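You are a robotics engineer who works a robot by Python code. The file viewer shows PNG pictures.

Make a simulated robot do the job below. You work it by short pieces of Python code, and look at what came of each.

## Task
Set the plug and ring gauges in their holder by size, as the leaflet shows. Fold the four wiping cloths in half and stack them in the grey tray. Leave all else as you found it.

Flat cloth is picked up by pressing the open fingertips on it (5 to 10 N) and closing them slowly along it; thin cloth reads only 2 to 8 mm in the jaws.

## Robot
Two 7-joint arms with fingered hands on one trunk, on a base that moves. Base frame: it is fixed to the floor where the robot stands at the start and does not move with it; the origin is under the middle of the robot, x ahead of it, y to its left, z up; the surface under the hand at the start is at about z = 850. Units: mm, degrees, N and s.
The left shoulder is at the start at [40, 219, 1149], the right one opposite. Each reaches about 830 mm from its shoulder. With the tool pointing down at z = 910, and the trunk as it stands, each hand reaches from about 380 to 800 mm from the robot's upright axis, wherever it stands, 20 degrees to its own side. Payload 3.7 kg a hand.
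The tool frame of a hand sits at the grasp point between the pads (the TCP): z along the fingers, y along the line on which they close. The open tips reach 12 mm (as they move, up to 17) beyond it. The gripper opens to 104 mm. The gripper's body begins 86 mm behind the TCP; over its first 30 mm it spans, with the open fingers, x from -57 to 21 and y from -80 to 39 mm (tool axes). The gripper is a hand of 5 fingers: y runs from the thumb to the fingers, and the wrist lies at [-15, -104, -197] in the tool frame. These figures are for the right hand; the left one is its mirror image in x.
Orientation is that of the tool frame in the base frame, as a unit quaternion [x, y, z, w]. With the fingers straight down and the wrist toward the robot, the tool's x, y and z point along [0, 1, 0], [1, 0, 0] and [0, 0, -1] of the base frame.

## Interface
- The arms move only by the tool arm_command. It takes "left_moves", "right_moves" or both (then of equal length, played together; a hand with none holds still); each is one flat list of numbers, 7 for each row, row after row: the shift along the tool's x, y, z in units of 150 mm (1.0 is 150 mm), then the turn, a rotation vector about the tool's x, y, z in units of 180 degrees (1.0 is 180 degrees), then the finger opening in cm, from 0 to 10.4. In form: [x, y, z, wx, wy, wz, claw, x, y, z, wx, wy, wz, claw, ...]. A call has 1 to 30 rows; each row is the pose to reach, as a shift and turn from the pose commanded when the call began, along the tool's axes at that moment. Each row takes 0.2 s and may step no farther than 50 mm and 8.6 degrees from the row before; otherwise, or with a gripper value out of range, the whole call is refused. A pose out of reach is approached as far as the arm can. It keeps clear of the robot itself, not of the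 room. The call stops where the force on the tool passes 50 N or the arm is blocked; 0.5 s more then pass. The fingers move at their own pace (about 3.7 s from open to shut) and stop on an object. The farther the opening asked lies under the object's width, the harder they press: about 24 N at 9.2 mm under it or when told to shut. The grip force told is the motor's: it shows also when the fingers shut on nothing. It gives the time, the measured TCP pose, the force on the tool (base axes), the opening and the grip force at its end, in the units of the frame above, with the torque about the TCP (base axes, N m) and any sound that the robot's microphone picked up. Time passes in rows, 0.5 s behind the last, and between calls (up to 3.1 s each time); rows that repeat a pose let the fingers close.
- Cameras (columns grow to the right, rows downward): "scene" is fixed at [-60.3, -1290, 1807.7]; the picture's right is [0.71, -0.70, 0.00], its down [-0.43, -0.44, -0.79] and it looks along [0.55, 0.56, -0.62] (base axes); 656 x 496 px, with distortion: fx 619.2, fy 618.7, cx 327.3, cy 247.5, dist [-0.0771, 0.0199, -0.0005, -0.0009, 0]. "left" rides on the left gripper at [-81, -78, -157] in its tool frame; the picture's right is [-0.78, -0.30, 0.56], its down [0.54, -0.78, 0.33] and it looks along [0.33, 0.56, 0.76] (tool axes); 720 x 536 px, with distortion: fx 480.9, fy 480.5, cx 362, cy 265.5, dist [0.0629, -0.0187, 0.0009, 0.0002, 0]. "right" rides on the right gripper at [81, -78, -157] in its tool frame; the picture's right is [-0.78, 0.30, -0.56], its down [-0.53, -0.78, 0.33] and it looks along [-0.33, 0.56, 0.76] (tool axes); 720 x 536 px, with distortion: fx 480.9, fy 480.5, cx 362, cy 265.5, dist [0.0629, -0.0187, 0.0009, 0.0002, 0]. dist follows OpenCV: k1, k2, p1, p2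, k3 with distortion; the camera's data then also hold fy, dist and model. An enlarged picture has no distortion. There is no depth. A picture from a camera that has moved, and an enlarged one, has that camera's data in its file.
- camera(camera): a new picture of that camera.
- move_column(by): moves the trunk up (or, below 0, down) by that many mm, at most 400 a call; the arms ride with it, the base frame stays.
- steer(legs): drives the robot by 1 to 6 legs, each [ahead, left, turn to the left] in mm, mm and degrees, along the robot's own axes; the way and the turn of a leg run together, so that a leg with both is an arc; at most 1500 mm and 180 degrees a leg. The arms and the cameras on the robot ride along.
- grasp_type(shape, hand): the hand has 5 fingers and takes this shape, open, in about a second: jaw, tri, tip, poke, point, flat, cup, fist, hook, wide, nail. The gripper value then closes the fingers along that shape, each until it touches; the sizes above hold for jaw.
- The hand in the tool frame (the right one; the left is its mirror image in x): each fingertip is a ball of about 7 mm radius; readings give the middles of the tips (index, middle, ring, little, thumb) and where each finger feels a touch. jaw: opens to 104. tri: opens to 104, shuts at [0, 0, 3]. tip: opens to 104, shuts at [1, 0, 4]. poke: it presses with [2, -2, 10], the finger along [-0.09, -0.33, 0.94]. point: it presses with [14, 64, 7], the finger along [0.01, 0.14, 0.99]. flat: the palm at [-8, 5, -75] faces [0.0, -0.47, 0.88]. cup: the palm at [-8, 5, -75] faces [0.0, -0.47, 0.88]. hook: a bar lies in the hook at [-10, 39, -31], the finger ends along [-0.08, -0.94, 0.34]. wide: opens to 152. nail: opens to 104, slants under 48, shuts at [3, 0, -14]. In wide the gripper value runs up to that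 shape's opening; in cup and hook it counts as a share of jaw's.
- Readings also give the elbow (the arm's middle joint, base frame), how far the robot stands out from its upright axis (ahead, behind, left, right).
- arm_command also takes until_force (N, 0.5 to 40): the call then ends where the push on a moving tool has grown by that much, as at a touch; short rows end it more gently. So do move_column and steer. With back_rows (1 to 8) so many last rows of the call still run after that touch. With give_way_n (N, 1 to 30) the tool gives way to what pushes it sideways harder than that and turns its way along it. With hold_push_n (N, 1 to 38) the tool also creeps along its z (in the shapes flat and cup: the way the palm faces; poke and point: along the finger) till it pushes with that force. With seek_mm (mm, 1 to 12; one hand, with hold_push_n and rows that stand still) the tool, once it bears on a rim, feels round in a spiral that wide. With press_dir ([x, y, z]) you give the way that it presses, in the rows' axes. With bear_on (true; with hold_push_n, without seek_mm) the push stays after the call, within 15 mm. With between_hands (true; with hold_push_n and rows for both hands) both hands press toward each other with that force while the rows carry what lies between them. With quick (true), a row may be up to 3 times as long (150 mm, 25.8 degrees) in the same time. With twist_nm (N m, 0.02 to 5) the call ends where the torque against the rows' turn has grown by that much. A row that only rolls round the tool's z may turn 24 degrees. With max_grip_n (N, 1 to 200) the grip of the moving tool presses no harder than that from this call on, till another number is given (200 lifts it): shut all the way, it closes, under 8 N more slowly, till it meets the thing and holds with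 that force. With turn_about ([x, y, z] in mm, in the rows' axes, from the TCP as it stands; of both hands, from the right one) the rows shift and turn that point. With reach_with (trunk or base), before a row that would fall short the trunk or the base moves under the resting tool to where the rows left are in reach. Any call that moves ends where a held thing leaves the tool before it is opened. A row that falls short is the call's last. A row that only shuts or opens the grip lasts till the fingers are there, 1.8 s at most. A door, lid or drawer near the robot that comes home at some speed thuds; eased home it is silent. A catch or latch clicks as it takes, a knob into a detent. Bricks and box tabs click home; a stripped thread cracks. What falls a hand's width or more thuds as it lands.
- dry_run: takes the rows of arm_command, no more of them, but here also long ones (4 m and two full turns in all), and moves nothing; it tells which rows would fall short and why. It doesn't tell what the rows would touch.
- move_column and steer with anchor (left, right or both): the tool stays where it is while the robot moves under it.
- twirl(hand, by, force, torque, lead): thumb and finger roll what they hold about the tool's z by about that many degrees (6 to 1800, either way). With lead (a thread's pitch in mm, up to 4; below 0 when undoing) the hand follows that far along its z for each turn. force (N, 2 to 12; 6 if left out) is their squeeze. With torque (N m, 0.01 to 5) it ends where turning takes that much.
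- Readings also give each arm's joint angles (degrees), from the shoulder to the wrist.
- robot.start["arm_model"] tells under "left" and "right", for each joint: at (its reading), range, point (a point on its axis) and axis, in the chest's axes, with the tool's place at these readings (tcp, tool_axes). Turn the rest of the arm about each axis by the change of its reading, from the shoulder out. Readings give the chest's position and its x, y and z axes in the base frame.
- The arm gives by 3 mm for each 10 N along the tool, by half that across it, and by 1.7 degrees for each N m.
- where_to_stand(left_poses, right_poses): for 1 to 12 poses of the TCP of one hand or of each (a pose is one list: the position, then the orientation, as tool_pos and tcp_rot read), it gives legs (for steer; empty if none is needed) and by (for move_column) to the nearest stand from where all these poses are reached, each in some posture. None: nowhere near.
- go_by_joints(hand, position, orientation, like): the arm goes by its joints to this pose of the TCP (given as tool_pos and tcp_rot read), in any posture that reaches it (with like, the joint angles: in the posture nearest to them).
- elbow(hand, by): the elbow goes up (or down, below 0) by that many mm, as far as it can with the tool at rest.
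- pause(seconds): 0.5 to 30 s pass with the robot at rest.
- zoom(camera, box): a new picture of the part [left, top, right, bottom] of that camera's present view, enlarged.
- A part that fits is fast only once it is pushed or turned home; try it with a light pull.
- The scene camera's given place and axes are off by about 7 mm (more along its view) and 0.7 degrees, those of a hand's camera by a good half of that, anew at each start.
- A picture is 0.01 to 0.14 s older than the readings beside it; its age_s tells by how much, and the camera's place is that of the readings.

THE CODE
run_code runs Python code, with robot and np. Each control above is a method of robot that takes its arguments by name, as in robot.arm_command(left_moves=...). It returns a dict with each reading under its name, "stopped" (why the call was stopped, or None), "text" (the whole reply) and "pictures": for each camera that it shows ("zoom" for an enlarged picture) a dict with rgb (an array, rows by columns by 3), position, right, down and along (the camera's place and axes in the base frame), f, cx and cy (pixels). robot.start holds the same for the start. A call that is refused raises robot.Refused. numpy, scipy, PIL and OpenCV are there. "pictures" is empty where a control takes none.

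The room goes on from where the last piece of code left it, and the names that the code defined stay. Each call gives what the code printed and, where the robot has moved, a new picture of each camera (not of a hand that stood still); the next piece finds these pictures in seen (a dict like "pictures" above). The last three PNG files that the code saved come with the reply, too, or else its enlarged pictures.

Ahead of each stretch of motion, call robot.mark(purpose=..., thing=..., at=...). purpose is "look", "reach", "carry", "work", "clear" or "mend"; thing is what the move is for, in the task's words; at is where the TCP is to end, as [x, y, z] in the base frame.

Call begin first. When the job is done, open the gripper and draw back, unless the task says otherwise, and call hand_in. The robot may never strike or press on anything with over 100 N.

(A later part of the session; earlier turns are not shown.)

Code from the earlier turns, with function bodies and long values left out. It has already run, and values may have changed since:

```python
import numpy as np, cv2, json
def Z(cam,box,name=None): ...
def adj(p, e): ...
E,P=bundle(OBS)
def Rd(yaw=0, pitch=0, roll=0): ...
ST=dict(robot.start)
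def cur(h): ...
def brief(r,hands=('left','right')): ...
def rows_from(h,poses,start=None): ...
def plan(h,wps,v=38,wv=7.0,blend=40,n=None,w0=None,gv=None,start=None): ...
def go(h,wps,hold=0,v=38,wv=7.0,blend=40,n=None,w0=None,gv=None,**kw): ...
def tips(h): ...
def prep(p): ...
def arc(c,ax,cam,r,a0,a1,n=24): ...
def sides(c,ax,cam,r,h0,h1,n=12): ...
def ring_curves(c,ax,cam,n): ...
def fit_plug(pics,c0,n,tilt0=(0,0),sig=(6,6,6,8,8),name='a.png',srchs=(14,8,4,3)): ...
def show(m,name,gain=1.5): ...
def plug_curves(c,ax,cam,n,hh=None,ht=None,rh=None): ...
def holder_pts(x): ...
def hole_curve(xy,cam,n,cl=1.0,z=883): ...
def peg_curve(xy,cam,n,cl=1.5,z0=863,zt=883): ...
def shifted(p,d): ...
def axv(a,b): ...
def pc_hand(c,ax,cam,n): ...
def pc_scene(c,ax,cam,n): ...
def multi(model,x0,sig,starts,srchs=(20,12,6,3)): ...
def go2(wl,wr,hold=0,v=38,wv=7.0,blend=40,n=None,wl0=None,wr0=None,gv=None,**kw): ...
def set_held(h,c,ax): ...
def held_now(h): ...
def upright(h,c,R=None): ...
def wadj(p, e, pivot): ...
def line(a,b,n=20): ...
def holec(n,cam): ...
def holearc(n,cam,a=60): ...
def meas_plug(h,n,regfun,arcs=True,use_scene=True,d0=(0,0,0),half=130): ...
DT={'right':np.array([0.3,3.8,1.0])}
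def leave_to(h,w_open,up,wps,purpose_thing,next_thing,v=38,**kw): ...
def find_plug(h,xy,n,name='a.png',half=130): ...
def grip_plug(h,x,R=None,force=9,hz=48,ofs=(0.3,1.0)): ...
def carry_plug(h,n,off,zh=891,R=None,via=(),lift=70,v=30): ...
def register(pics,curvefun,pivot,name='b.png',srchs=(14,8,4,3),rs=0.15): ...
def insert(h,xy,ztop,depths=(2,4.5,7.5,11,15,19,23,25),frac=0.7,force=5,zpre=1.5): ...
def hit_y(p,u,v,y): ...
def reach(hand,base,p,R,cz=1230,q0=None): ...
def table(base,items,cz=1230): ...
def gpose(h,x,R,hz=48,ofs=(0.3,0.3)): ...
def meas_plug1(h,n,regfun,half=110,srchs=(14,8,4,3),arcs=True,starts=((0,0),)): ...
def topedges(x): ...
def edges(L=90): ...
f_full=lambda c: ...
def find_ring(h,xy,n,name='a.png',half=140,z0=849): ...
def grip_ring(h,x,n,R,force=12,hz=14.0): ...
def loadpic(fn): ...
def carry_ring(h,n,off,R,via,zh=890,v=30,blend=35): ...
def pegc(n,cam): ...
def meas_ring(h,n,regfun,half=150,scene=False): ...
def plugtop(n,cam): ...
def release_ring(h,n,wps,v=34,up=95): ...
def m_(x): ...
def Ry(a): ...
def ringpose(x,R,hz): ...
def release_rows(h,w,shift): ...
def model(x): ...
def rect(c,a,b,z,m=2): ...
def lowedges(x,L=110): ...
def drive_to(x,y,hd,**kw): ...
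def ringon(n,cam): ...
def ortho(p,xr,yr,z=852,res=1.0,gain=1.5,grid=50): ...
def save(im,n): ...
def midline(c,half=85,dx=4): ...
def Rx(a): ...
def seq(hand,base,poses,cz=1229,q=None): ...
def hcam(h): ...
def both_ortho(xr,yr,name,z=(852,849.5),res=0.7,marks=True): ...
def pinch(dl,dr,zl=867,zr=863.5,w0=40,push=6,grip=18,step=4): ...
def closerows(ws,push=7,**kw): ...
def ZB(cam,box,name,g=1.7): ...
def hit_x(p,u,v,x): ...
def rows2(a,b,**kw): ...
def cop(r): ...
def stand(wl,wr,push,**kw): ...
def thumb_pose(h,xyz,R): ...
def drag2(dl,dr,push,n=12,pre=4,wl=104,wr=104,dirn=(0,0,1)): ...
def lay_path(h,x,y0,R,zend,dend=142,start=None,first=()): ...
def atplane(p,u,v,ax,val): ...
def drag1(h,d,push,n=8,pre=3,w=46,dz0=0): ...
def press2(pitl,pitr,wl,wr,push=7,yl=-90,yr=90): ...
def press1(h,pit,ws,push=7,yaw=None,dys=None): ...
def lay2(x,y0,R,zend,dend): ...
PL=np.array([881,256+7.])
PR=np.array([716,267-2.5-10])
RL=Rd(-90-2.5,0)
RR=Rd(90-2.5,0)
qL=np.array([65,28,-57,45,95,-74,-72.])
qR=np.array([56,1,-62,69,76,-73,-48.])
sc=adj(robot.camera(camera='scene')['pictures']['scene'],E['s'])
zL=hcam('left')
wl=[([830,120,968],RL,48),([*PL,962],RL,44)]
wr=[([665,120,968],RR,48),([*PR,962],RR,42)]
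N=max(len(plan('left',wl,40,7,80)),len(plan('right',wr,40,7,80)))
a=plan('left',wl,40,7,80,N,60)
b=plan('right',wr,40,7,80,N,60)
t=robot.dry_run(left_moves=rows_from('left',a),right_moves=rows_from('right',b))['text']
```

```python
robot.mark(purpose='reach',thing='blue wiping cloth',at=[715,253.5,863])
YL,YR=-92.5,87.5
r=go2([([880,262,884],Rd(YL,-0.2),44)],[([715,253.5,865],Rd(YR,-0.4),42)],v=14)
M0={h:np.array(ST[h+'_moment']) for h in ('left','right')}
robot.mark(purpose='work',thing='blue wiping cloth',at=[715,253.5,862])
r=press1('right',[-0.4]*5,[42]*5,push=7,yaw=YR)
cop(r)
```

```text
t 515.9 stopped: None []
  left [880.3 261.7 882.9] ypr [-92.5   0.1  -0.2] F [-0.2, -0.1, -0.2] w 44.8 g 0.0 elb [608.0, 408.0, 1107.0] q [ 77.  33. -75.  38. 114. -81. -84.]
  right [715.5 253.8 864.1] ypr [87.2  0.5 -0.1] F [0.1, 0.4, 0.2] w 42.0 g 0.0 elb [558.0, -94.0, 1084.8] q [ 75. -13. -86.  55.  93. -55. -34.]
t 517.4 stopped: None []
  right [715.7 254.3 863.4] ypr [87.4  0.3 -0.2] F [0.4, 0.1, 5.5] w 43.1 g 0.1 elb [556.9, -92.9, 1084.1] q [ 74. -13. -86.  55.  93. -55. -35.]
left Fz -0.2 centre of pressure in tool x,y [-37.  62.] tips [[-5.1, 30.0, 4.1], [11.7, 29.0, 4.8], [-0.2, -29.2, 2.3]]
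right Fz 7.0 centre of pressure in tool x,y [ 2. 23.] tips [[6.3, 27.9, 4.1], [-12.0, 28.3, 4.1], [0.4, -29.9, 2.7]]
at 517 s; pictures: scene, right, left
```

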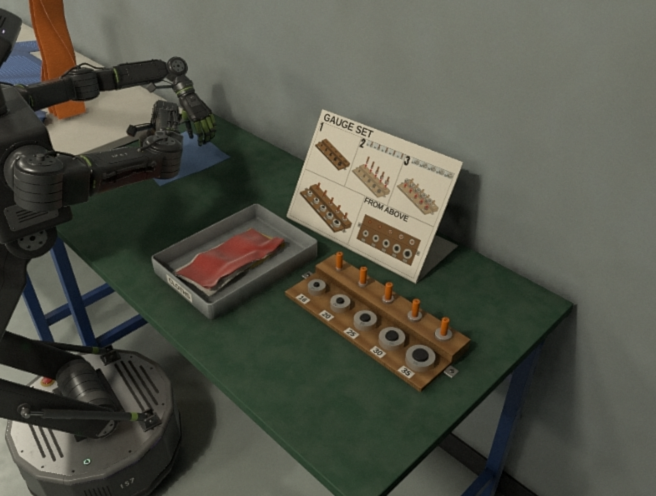

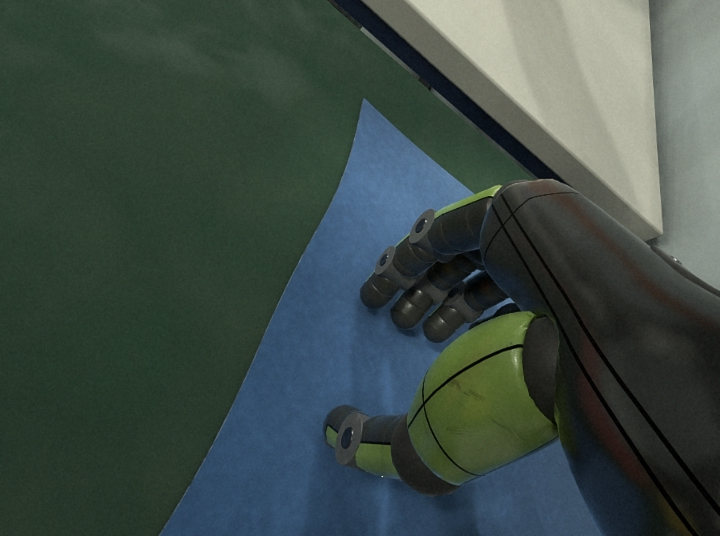

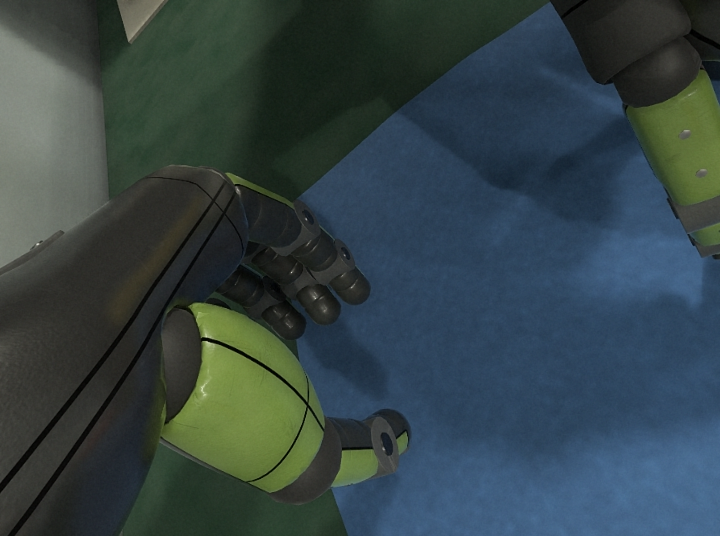

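```python
ws=[42,42,39,36,33,30,27,27]
r=press1('right',[0.05]*len(ws),ws,push=7,yaw=YR)
cop(r)
both_ortho((630,960),(100,420),'o.png',res=0.6)
z1=ZB('right',[220,240,480,435],'a.png',1.6)
```

```text
t 519.0 stopped: stopped in row 4 (right hand): the held thing left the tool; the commanded pose is now the measured one []
  right [715.3 256.  863.6] ypr [87.8 -0.5 -0.1] F [0.0, 1.2, 3.1] w 34.7 g 0.1 elb [556.8, -93.8, 1081.9] q [ 74. -13. -86.  55.  93. -55. -36.]
left Fz -0.1 centre of pressure in tool x,y [ 56. -83.] tips [[-5.1, 30.0, 4.1], [11.7, 29.0, 4.8], [-0.2, -29.2, 2.3]]
right Fz 6.3 centre of pressure in tool x,y [2. 2.] tips [[5.8, 24.7, 4.5], [-10.9, 25.4, 4.7], [0.1, -25.2, 2.7]]
left tcp in its camera world [877.9 261.3 881.5]
right tcp in its camera world [715.1 259.8 862.6]
at 519 s; pictures: scene, right, o.png, a.png
```

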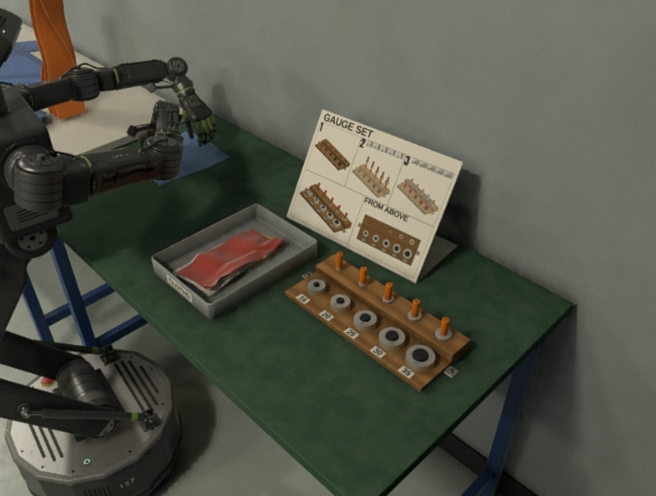

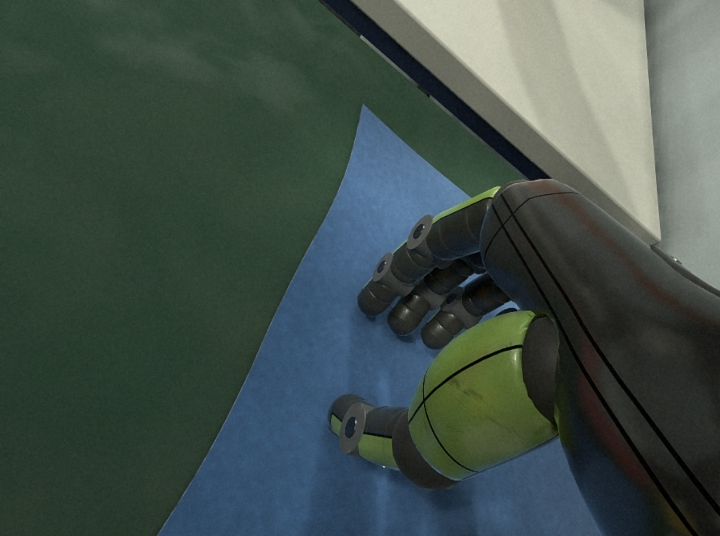

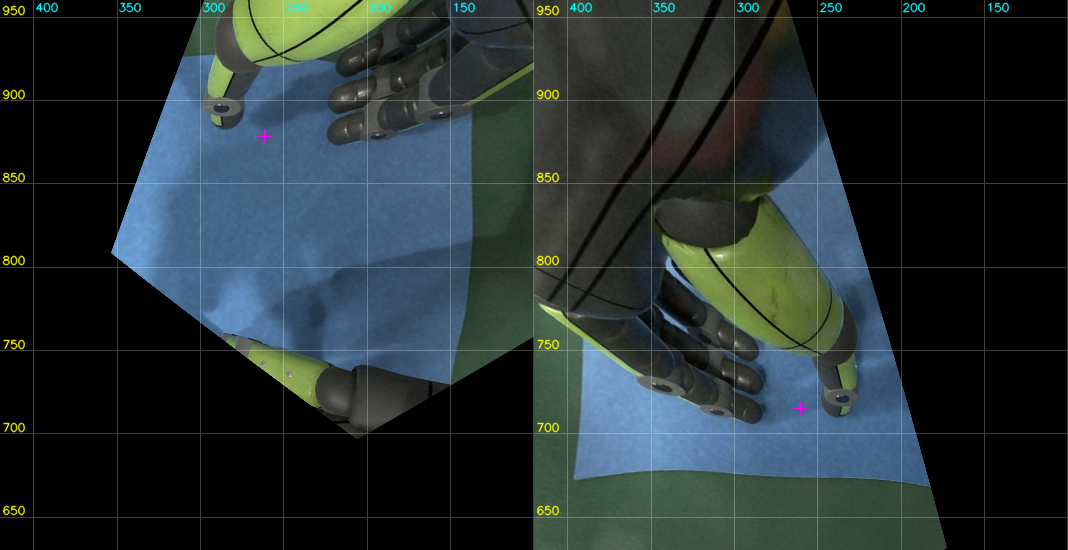

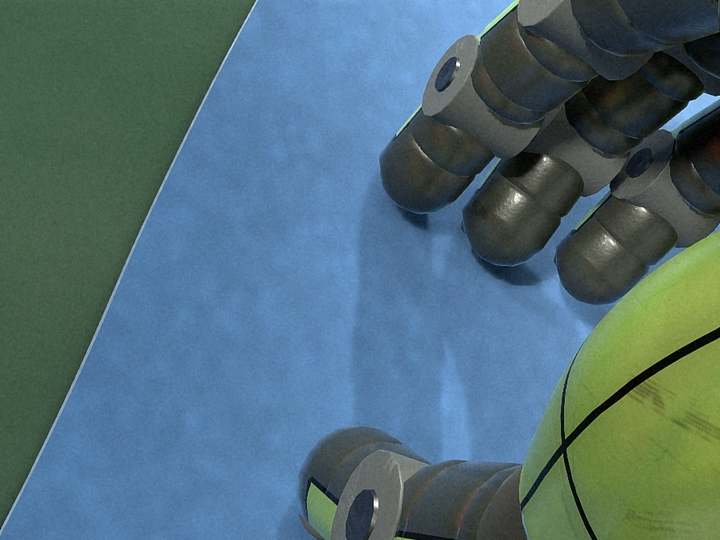

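```python
ws=[35,35,35,31,27,23,20,20]
r=press1('right',[0.2]*len(ws),ws,push=9.5,yaw=YR,dys=[0,0,0,1,2,3,4,4])
cop(r)
both_ortho((630,960),(100,420),'o.png',res=0.6)
z1=ZB('right',[220,240,480,435],'a.png',1.6)
```

```text
t 521.1 stopped: None []
  right [715.8 260.7 862.4] ypr [87.3 -0.7 -0.1] F [0.5, -0.9, 13.4] w 18.8 g 0.1 elb [556.1, -88.0, 1080.0] q [ 74. -14. -86.  53.  93. -55. -35.]
left Fz -0.3 centre of pressure in tool x,y [60. -3.] tips [[-5.1, 30.0, 4.1], [11.7, 29.0, 4.8], [-0.2, -29.2, 2.3]]
right Fz 13.4 centre of pressure in tool x,y [5. 1.] tips [[5.9, 13.0, 2.8], [-10.9, 15.7, 3.0], [-0.2, -13.2, 2.3]]
left tcp in its camera world [877.1 261.5 881.9]
right tcp in its camera world [715.7 264.5 861.4]
at 521 s; pictures: scene, right, o.png, a.png
```

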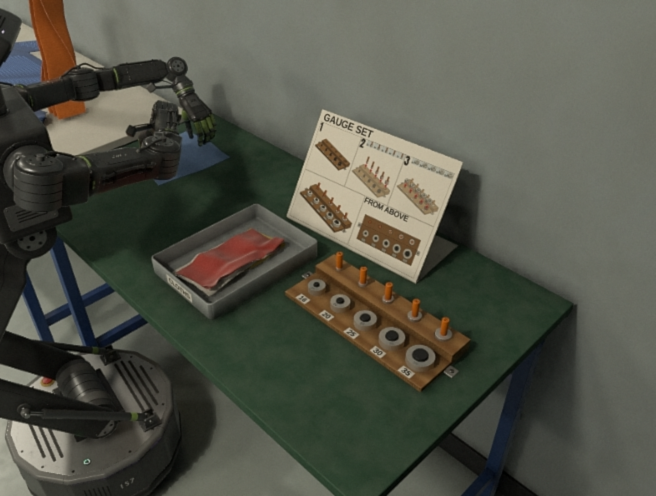

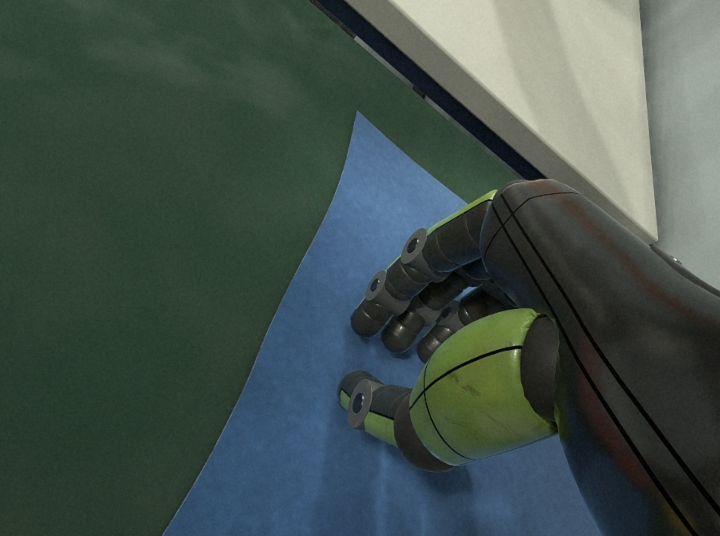

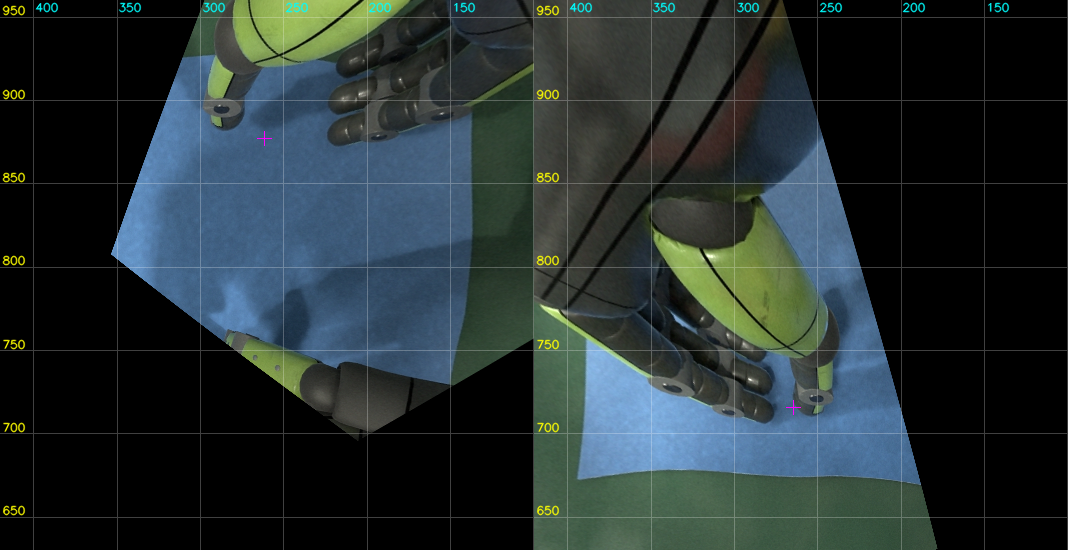

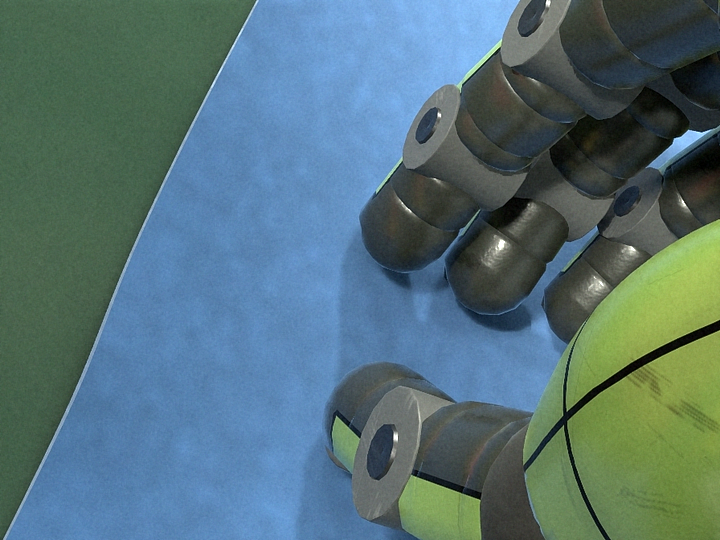

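```python
import inspect
print(cur('left'), cur('right'))
print(M0)
```

```text
(array([879.8, 261.4, 883.1]), array([[ 1., -0., -0.],
       [-0., -1.,  0.],
       [-0., -0., -1.]])) (array([715.8, 260.7, 862.4]), array([[-1.,  0.,  0.],
       [ 0.,  1.,  0.],
       [-0.,  0., -1.]]))
{'left': array([-0.1, -0. ,  0. ]), 'right': array([-0.1,  0. ,  0. ])}
at 521 s; pictures: none, as the robot has not moved
```

```python
both_ortho((630,960),(100,420),'o.png')
save(hcam('right')['rgb'],'r.png');save(hcam('left')['rgb'],'l.png')
print(DT,tips('right').round(1),tips('left').round(1))
```

```text
left tcp in its camera world [877.1 261.5 881.9]
right tcp in its camera world [715.7 264.5 861.4]
{'right': array([0.3, 3.8, 1. ]), 'left': array([-2.7,  0. ,  1.2])} [[710.5 274.  859.7]
 [727.4 275.9 859.6]
 [745.1 277.6 863.1]
 [760.2 278.5 874.5]
 [715.4 247.5 859.9]] [[873.4 231.6 879. ]
 [890.3 231.9 878.2]
 [906.1 230.6 882.7]
 [921.6 227.5 896.3]
 [880.8 290.6 880.9]]
at 521 s; pictures: o.png, r.png, l.png
```

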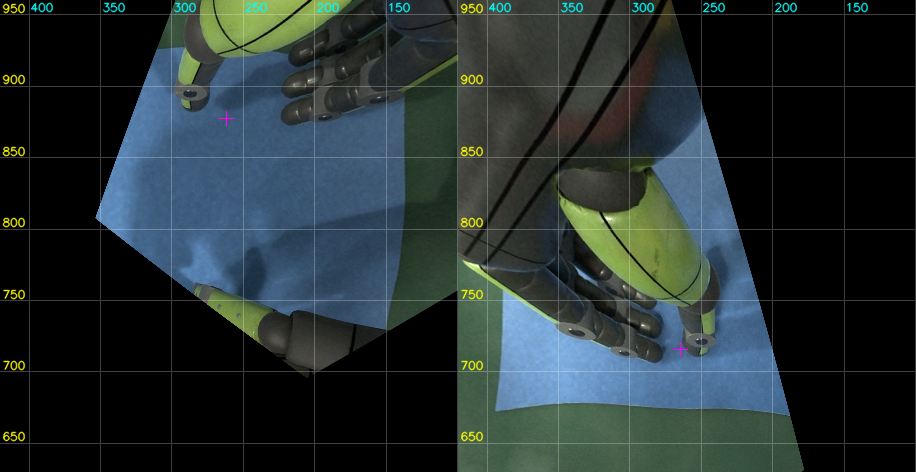

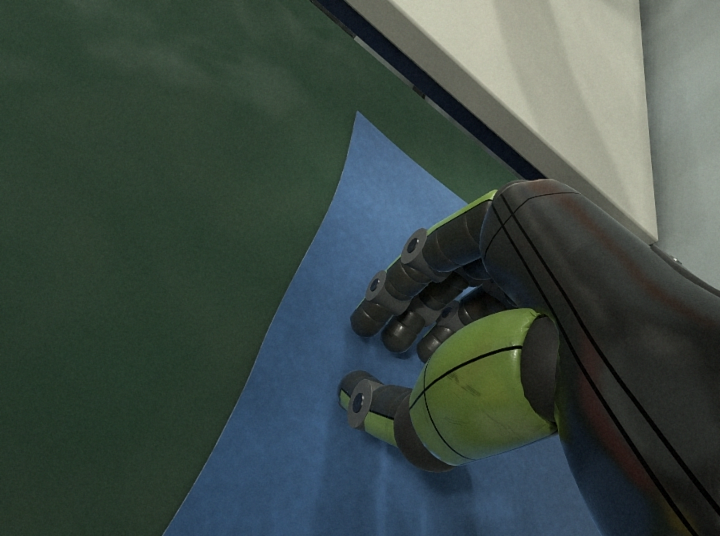

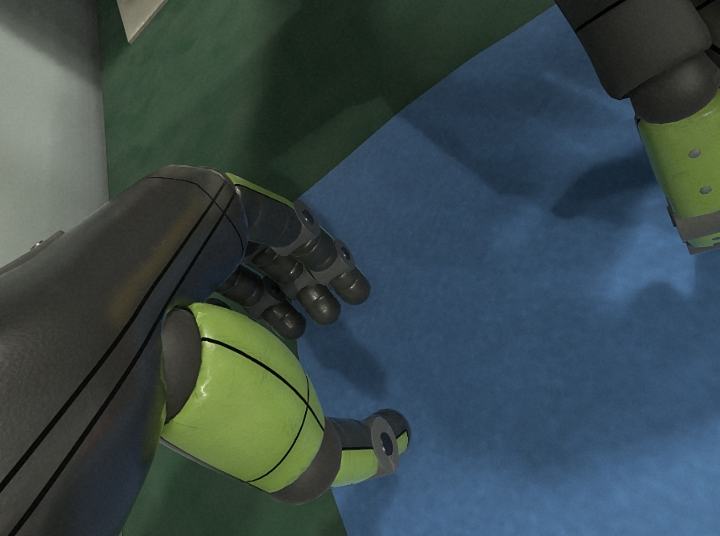

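```python
robot.mark(purpose='mend',thing='blue wiping cloth',at=[716,246,866])
R=Rd(YR,0)
a=[([716,260.7,870],R,19),([716,258,876],R,30),([716,252,877],R,44),([716,247,877],R,56),([716,246,876],R,58),([716,246,874],R,58),([716,246,872],R,58),([716,246,871],R,58),([716,246,871],R,58)]
r=brief(robot.arm_command(right_moves=rows_from('right',[(np.array(p,float),R,w) for p,R,w in a])),('right',))
M0['right']=np.array(r['right_moment']);print(M0,tips('right').round(1))
robot.mark(purpose='reach',thing='blue wiping cloth',at=[716,246,864])
r=press1('right',[0]*8,[58]*8,push=7,yaw=YR);cop(r);print(tips('right').round(1))
```

```text
t 523.3 stopped: None []
  right [715.7 244.7 864.6] ypr [87.8  0.5  0.2] F [0.2, 0.3, 0.3] w 56.3 g 0.1 elb [558.0, -102.2, 1082.0] q [ 74. -12. -85.  56.  92. -56. -35.]
{'left': array([-0.1, -0. ,  0. ]), 'right': array([-0.1,  0. ,  0. ])} [[711.1 281.3 861.1]
 [727.5 280.3 859.5]
 [745.8 280.1 864. ]
 [760.1 282.4 876.2]
 [714.1 207.2 862. ]]
t 525.1 stopped: None []
  right [715.8 245.8 863.3] ypr [87.3 -0.  -0.3] F [1.1, -0.2, 7.2] w 57.4 g 0.3 elb [558.0, -103.0, 1080.1] q [ 74. -11. -85.  57.  92. -55. -34.]
left Fz -0.4 centre of pressure in tool x,y [ 39. -22.] tips [[-5.1, 30.0, 4.1], [11.7, 29.0, 4.8], [-0.2, -29.2, 2.3]]
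right Fz 7.0 centre of pressure in tool x,y [-1. -1.] tips [[6.0, 36.4, 3.2], [-10.5, 36.1, 4.8], [0.2, -37.5, 2.9]]
[[711.6 282.4 860.1]
 [728.  281.4 858.6]
 [746.2 280.9 863.3]
 [760.5 283.  875.7]
 [713.8 208.4 860.4]]
at 525 s; pictures: scene, right
```

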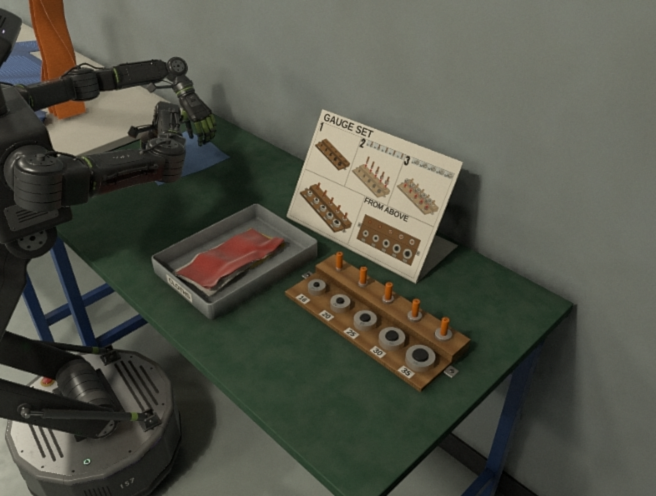

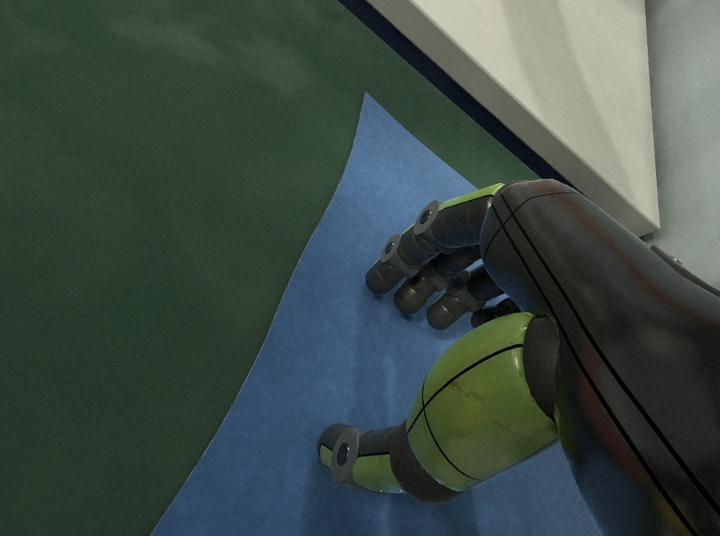

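```python
robot.mark(purpose='work',thing='blue wiping cloth',at=[716,248,864])
r=press1('right',[0]*9,[56,53,50,47,44,41,38,36,36],push=7,yaw=YR);cop(r);print(tips('right').round(1))
both_ortho((630,960),(100,420),'o.png')
```

```text
t 528.4 stopped: None []
  right [715.3 247.7 862.7] ypr [87.7 -0.3  0. ] F [0.6, 2.2, 8.7] w 32.2 g 0.8 elb [556.9, -101.1, 1078.0] q [ 73. -12. -85.  56.  92. -56. -35.]
left Fz -0.2 centre of pressure in tool x,y [ 56. -83.] tips [[-5.1, 30.0, 4.1], [11.7, 29.0, 4.8], [-0.2, -29.2, 2.3]]
right Fz 6.5 centre of pressure in tool x,y [-1. 17.] tips [[6.1, 19.9, 2.8], [-10.2, 27.1, 3.3], [0.4, -18.0, 2.8]]
[[710.  267.8 860. ]
 [726.6 274.4 859.6]
 [743.6 265.8 863.3]
 [758.8 266.6 874.1]
 [714.2 229.7 859.8]]
left tcp in its camera world [877.5 261.7 881.7]
right tcp in its camera world [715.2 251.5 861.7]
at 528 s; pictures: scene, right, o.png
```

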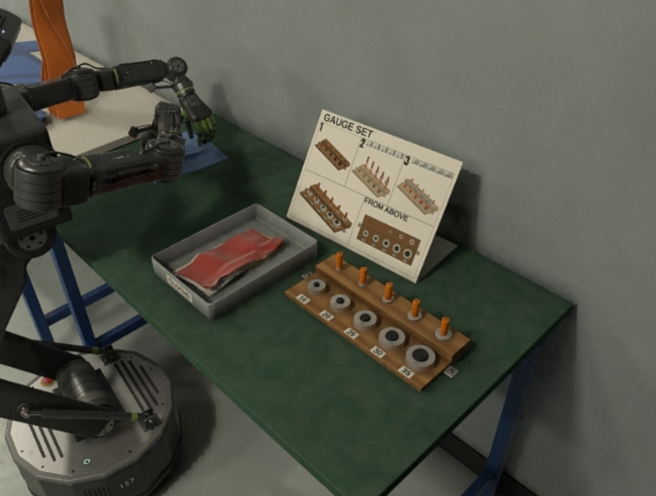

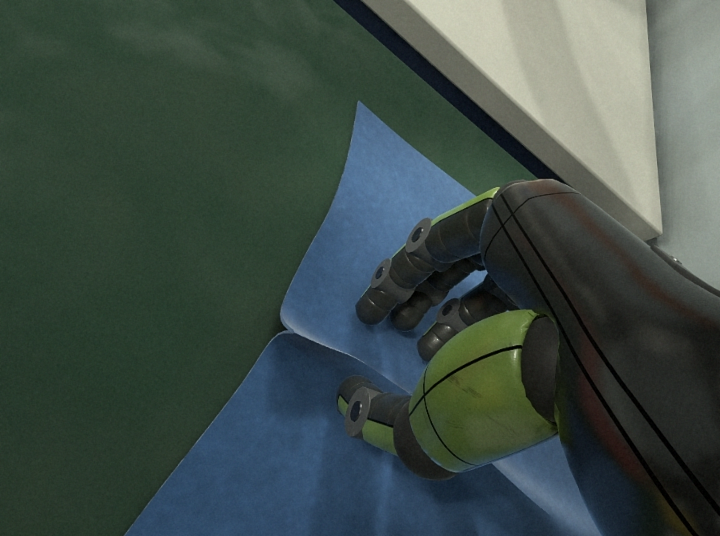

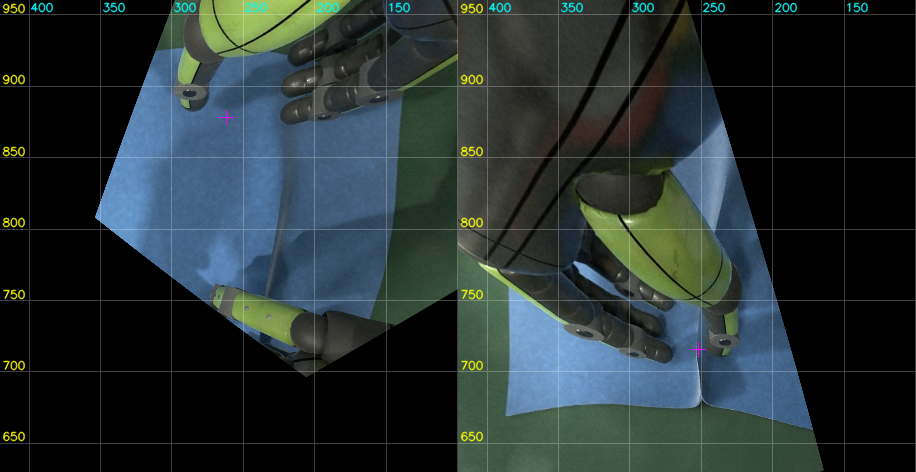

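```python
robot.mark(purpose='mend',thing='blue wiping cloth',at=[716,247,864])
r=press1('right',[0.2]*8,[38,43,48,53,58,62,64,64],push=6,yaw=YR);cop(r);print(tips('right').round(1))
both_ortho((630,960),(100,420),'o.png')
```

```text
t 532.3 stopped: None []
  right [716.  245.5 862.9] ypr [87.6  0.   0. ] F [-0.4, -1.1, 7.6] w 63.8 g 13.5 elb [557.0, -102.0, 1079.0] q [ 73. -12. -85.  56.  92. -56. -35.]
left Fz -0.2 centre of pressure in tool x,y [ -45. -118.] tips [[-5.1, 30.0, 4.1], [11.7, 29.0, 4.8], [-0.2, -29.2, 2.3]]
right Fz 8.1 centre of pressure in tool x,y [ -7. -21.] tips [[6.8, 38.7, 3.7], [-11.0, 38.8, 3.5], [0.3, -41.0, 3.0]]
[[710.8 284.5 859.2]
 [728.6 283.8 859.4]
 [745.4 278.6 861.9]
 [760.4 280.1 874.3]
 [714.  204.5 859.9]]
left tcp in its camera world [877.5 261.5 881.9]
right tcp in its camera world [715.9 249.3 861.9]
at 532 s; pictures: scene, right, o.png
```

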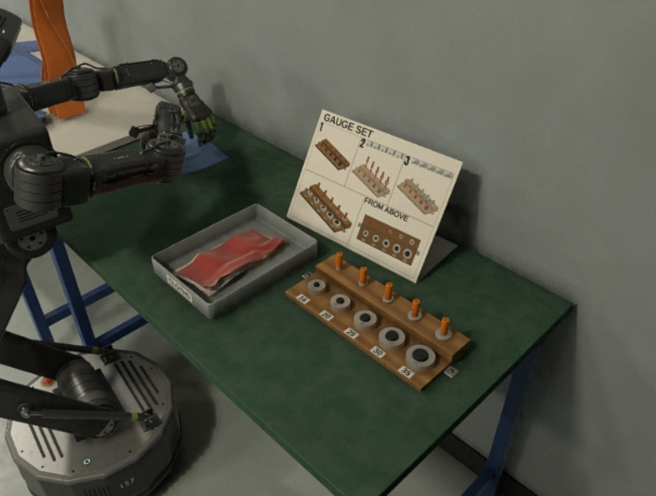

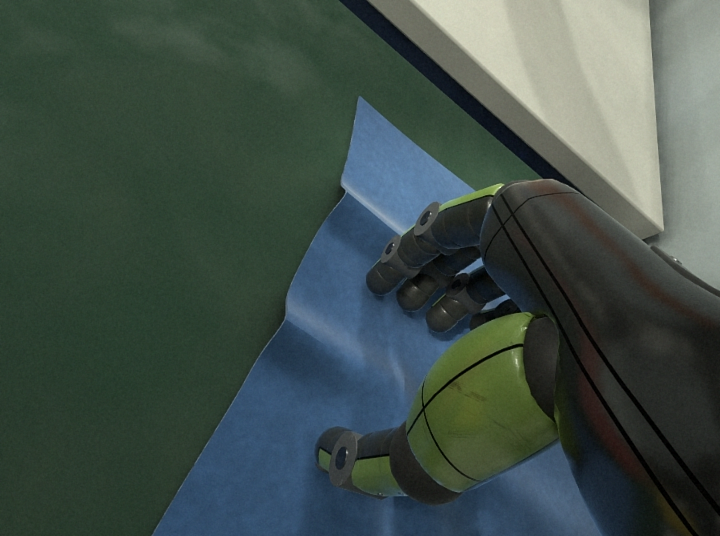

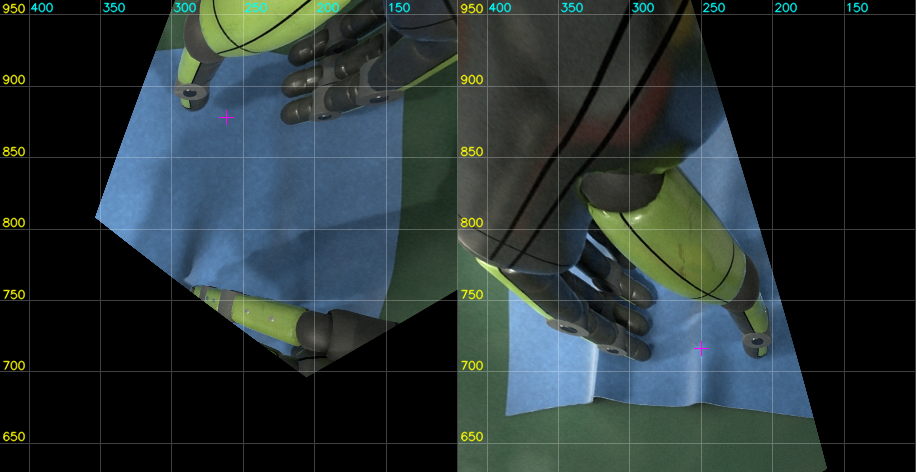

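```python
robot.mark(purpose='reach',thing='blue wiping cloth',at=[880,262,866])
R=Rd(YR,0);RL=Rd(YL,-0.1)
b=[([716,245.5,870],R,64),([716,246,878],R,62),([716,249,884],R,56),([716,254,886],R,50),([716,259,886],R,44),([716,261,886],R,39),([716,261,886],R,38),([716,261,886],R,38)]
a=[([880,262.3,z],RL,w) for z,w in zip([882,880,877,874,872,870,869,869],[48,52,56,58,58,58,58,58])]
r=rows2([(np.array(p,float),R_,w) for p,R_,w in a],[(np.array(p,float),R_,w) for p,R_,w in b])
M0['left']=np.array(r['left_moment']);M0['right']=np.array(r['right_moment']);print(M0)
r=press1('left',[-0.1]*7,[58]*7,push=7,yaw=YL);cop(r);print(tips('left').round(1))
both_ortho((630,960),(100,420),'o.png')
```

```text
t 534.5 stopped: None []
  left [879.9 262.4 869.2] ypr [-92.5   0.1  -0.2] F [-0.4, 0.0, 0.0] w 56.6 g 0.1 elb [607.0, 405.0, 1100.9] q [ 76.  32. -74.  37. 113. -80. -85.]
  right [715.6 260.7 883.2] ypr [87.4  0.2  0.2] F [0.2, 0.0, 0.0] w 38.4 g 0.1 elb [558.0, -88.1, 1089.9] q [ 75. -14. -84.  54.  92. -58. -34.]
{'left': array([-0.1, -0.1,  0.1]), 'right': array([0., 0., 0.])}
t 536.1 stopped: None []
  left [880.5 261.9 863.2] ypr [-92.5  -0.2   0.6] F [-1.1, 0.4, 7.5] w 56.8 g 0.1 elb [607.0, 404.1, 1097.0] q [ 75.  32. -74.  37. 113. -79. -87.]
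left Fz 5.2 centre of pressure in tool x,y [-7. 18.] tips [[-6.7, 36.0, 4.5], [11.2, 35.3, 4.0], [0.4, -37.3, 3.0]]
right Fz 0.1 centre of pressure in tool x,y [  53. -143.] tips [[6.2, 25.9, 4.6], [-11.1, 25.3, 3.6], [0.3, -26.9, 3.5]]
[[872.3 226.2 858.8]
 [890.2 226.1 859.4]
 [906.1 224.8 864.6]
 [921.5 222.3 876.2]
 [882.6 299.1 860.1]]
left tcp in its camera world [877.8 262.  862. ]
right tcp in its camera world [715.1 264.4 882.3]
at 536 s; pictures: scene, right, left, o.png
```

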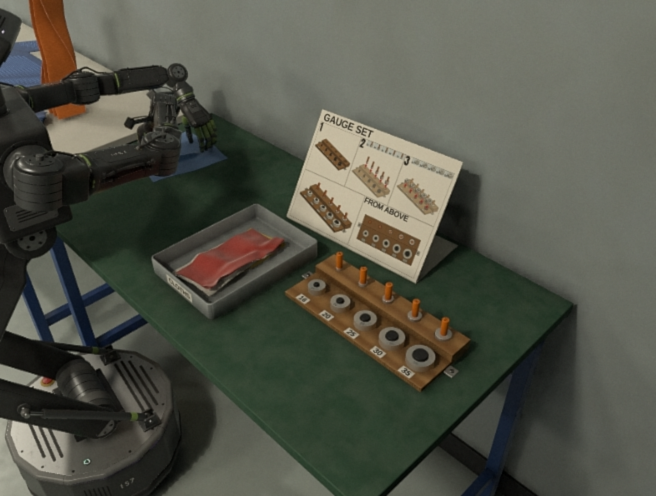

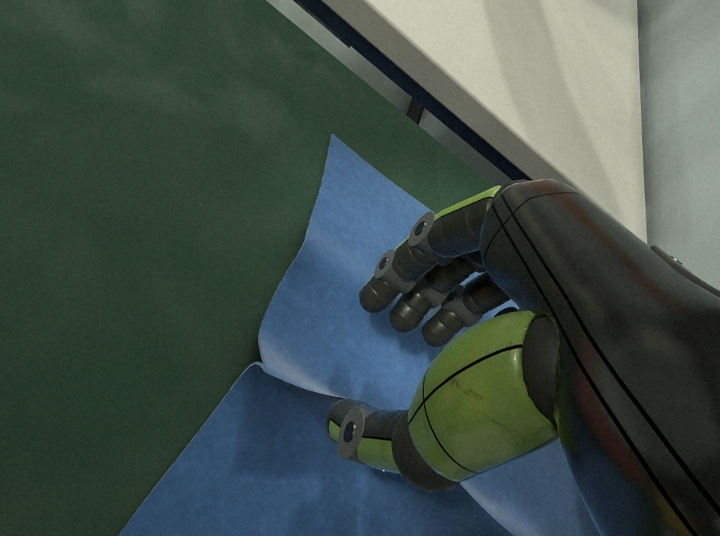

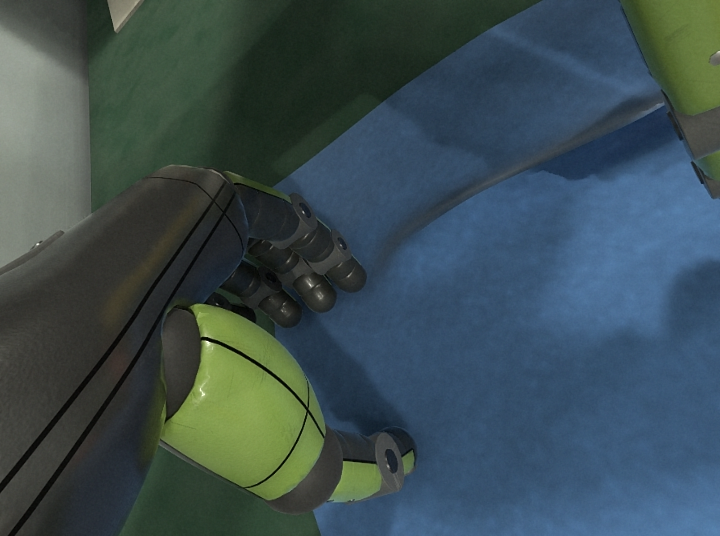

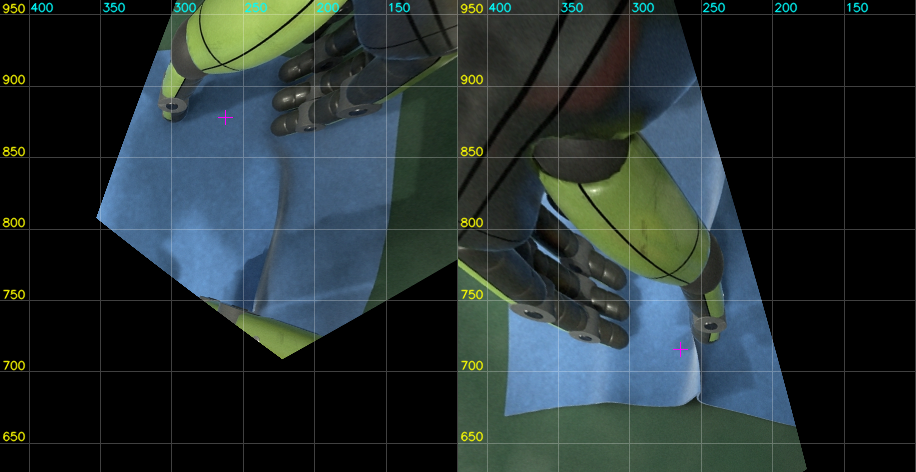

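```python
robot.mark(purpose='mend',thing='blue wiping cloth',at=[728,180,863])
R=Rd(YR,-0.3)
r=go('right',[([722,225,886],R,24),([730,206,880],R,20),([730,206,866],R,20)],v=14,blend=10,w0=38,hold=1)
r=drag1('right',(-1.2,-27),4,n=8,pre=3,w=20);cop(r)
both_ortho((630,960),(100,420),'o.png')
```

```text
t 538.2 stopped: None []
  right [729.6 206.2 866.5] ypr [87.4  0.2  0.1] F [0.1, 0.4, 0.2] w 20.4 g 0.0 elb [559.9, -132.0, 1080.2] q [ 74.  -6. -84.  59.  94. -58. -38.]
t 541.0 stopped: None []
  right [729.  180.5 863.6] ypr [87.4  0.2 -0.2] F [0.3, 3.0, 3.5] w 21.8 g 0.0 elb [558.0, -158.1, 1075.0] q [ 73.  -2. -83.  64.  93. -58. -38.]
left Fz 6.7 centre of pressure in tool x,y [2. 3.] tips [[-5.7, 32.7, 4.2], [10.5, 34.3, 3.9], [-0.1, -31.9, 3.3]]
right Fz 3.5 centre of pressure in tool x,y [ -2. -34.] tips [[6.1, 16.0, 4.3], [-10.4, 17.3, 3.4], [0.6, -18.1, 3.1]]
left tcp in its camera world [878.1 260.8 862. ]
right tcp in its camera world [728.9 184.3 862.6]
at 541 s; pictures: scene, right, left, o.png
```

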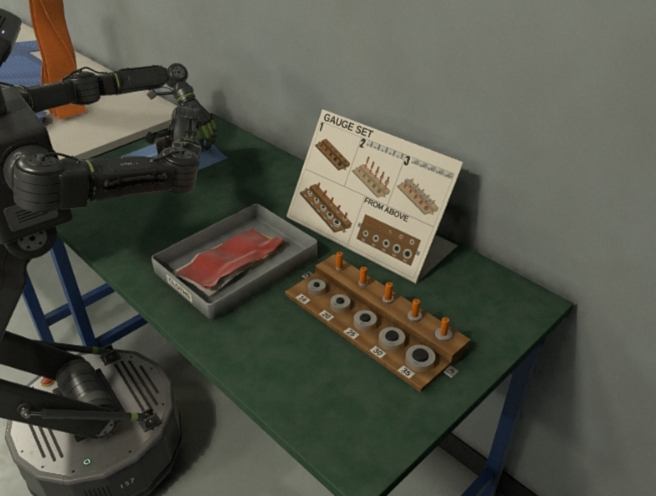

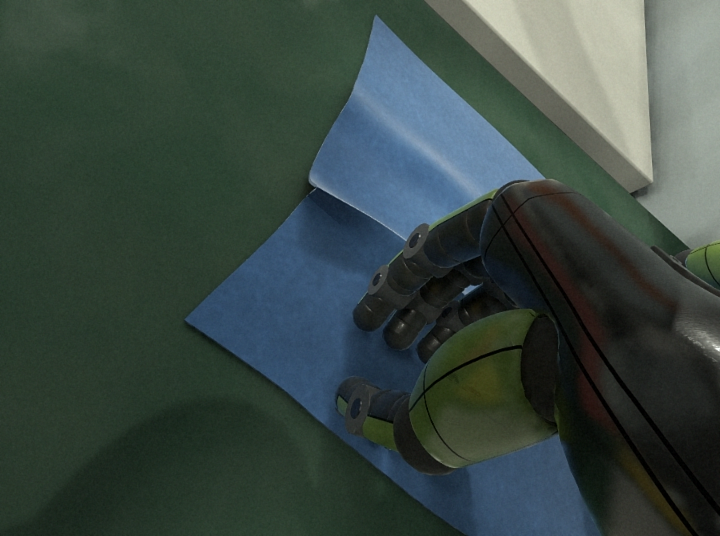

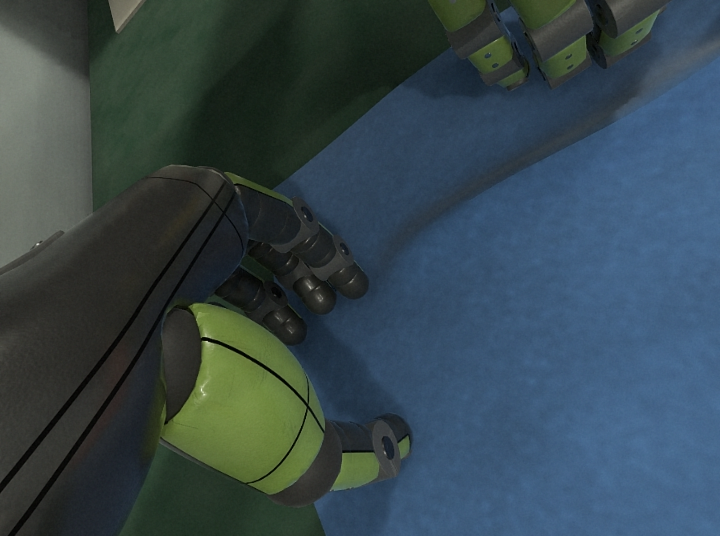

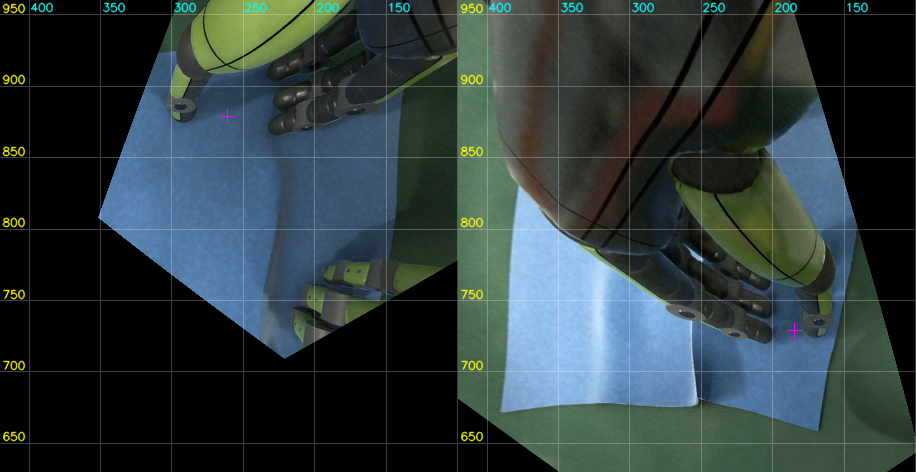

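```python
zr=ZB('right',[230,90,430,250],'z.png',1.6)
zl=ZB('left',[340,0,720,300],'z2.png',1.8)
z=Z('scene',[130,110,260,210]);save(np.clip(z['rgb']*1.8,0,255).astype(np.uint8),'z3.png')
```

```text
at 541 s; pictures: z.png, z2.png, z3.png
```

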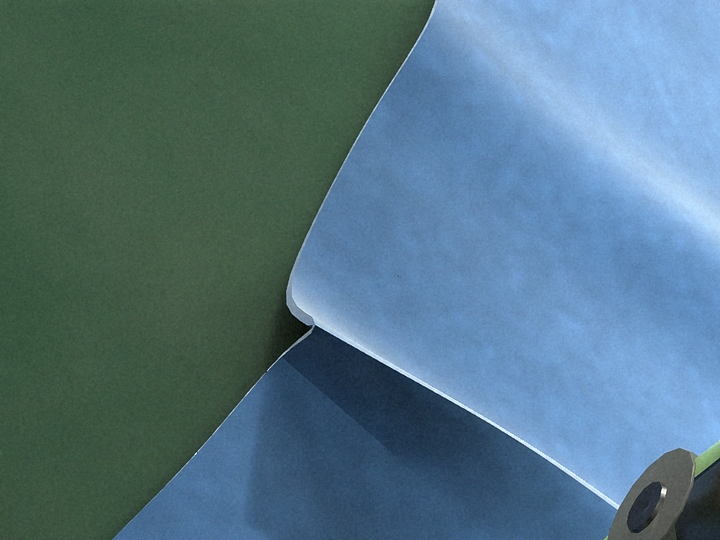

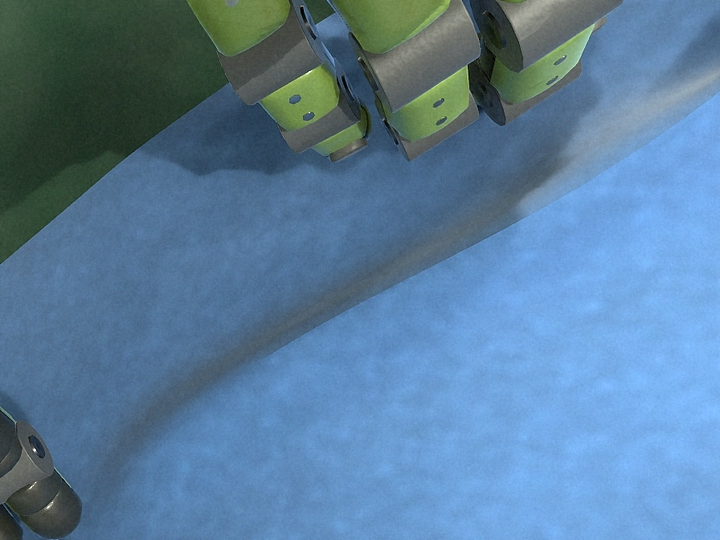

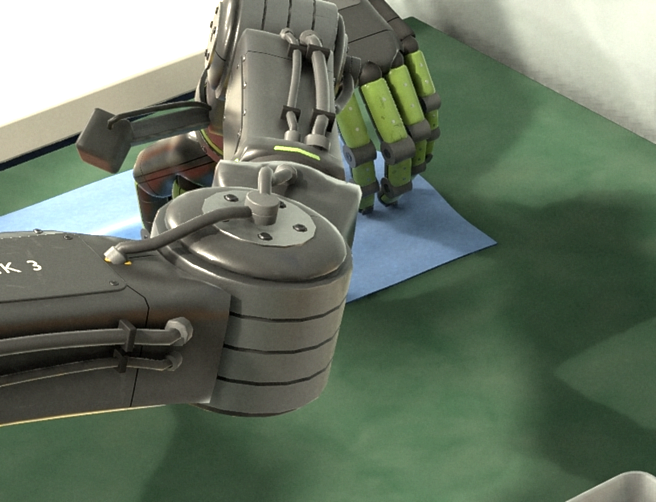

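```python
robot.mark(purpose='mend',thing='blue wiping cloth',at=[724,158,863])
p,_=cur('right');R=Rd(YR,-5)
u=np.r_[0,0,np.linspace(0,1,9)[1:],1]
r=brief(robot.arm_command(right_moves=rows_from('right',[(p+np.array([-3*s,-23*s,0]),R,22) for s in u]),hold_push_n=4),('right',));cop(r)
both_ortho((630,960),(100,420),'o.png')
```

```text
t 543.7 stopped: None []
  right [726.1 156.9 865.5] ypr [87.5  4.8  0.4] F [0.6, 2.1, 3.0] w 24.1 g 0.0 elb [559.8, -167.0, 1083.9] q [ 75.   0. -84.  66.  92. -62. -35.]
left Fz 7.3 centre of pressure in tool x,y [-7. -1.] tips [[-5.7, 32.7, 4.2], [11.3, 34.0, 3.9], [-0.1, -31.9, 3.3]]
right Fz 3.0 centre of pressure in tool x,y [24.  9.] tips [[6.2, 21.0, 4.0], [-10.7, 17.8, 3.8], [0.2, -19.9, 2.3]]
left tcp in its camera world [878.1 260.6 862. ]
right tcp in its camera world [726.  160.6 864.2]
at 544 s; pictures: scene, right, o.png
```

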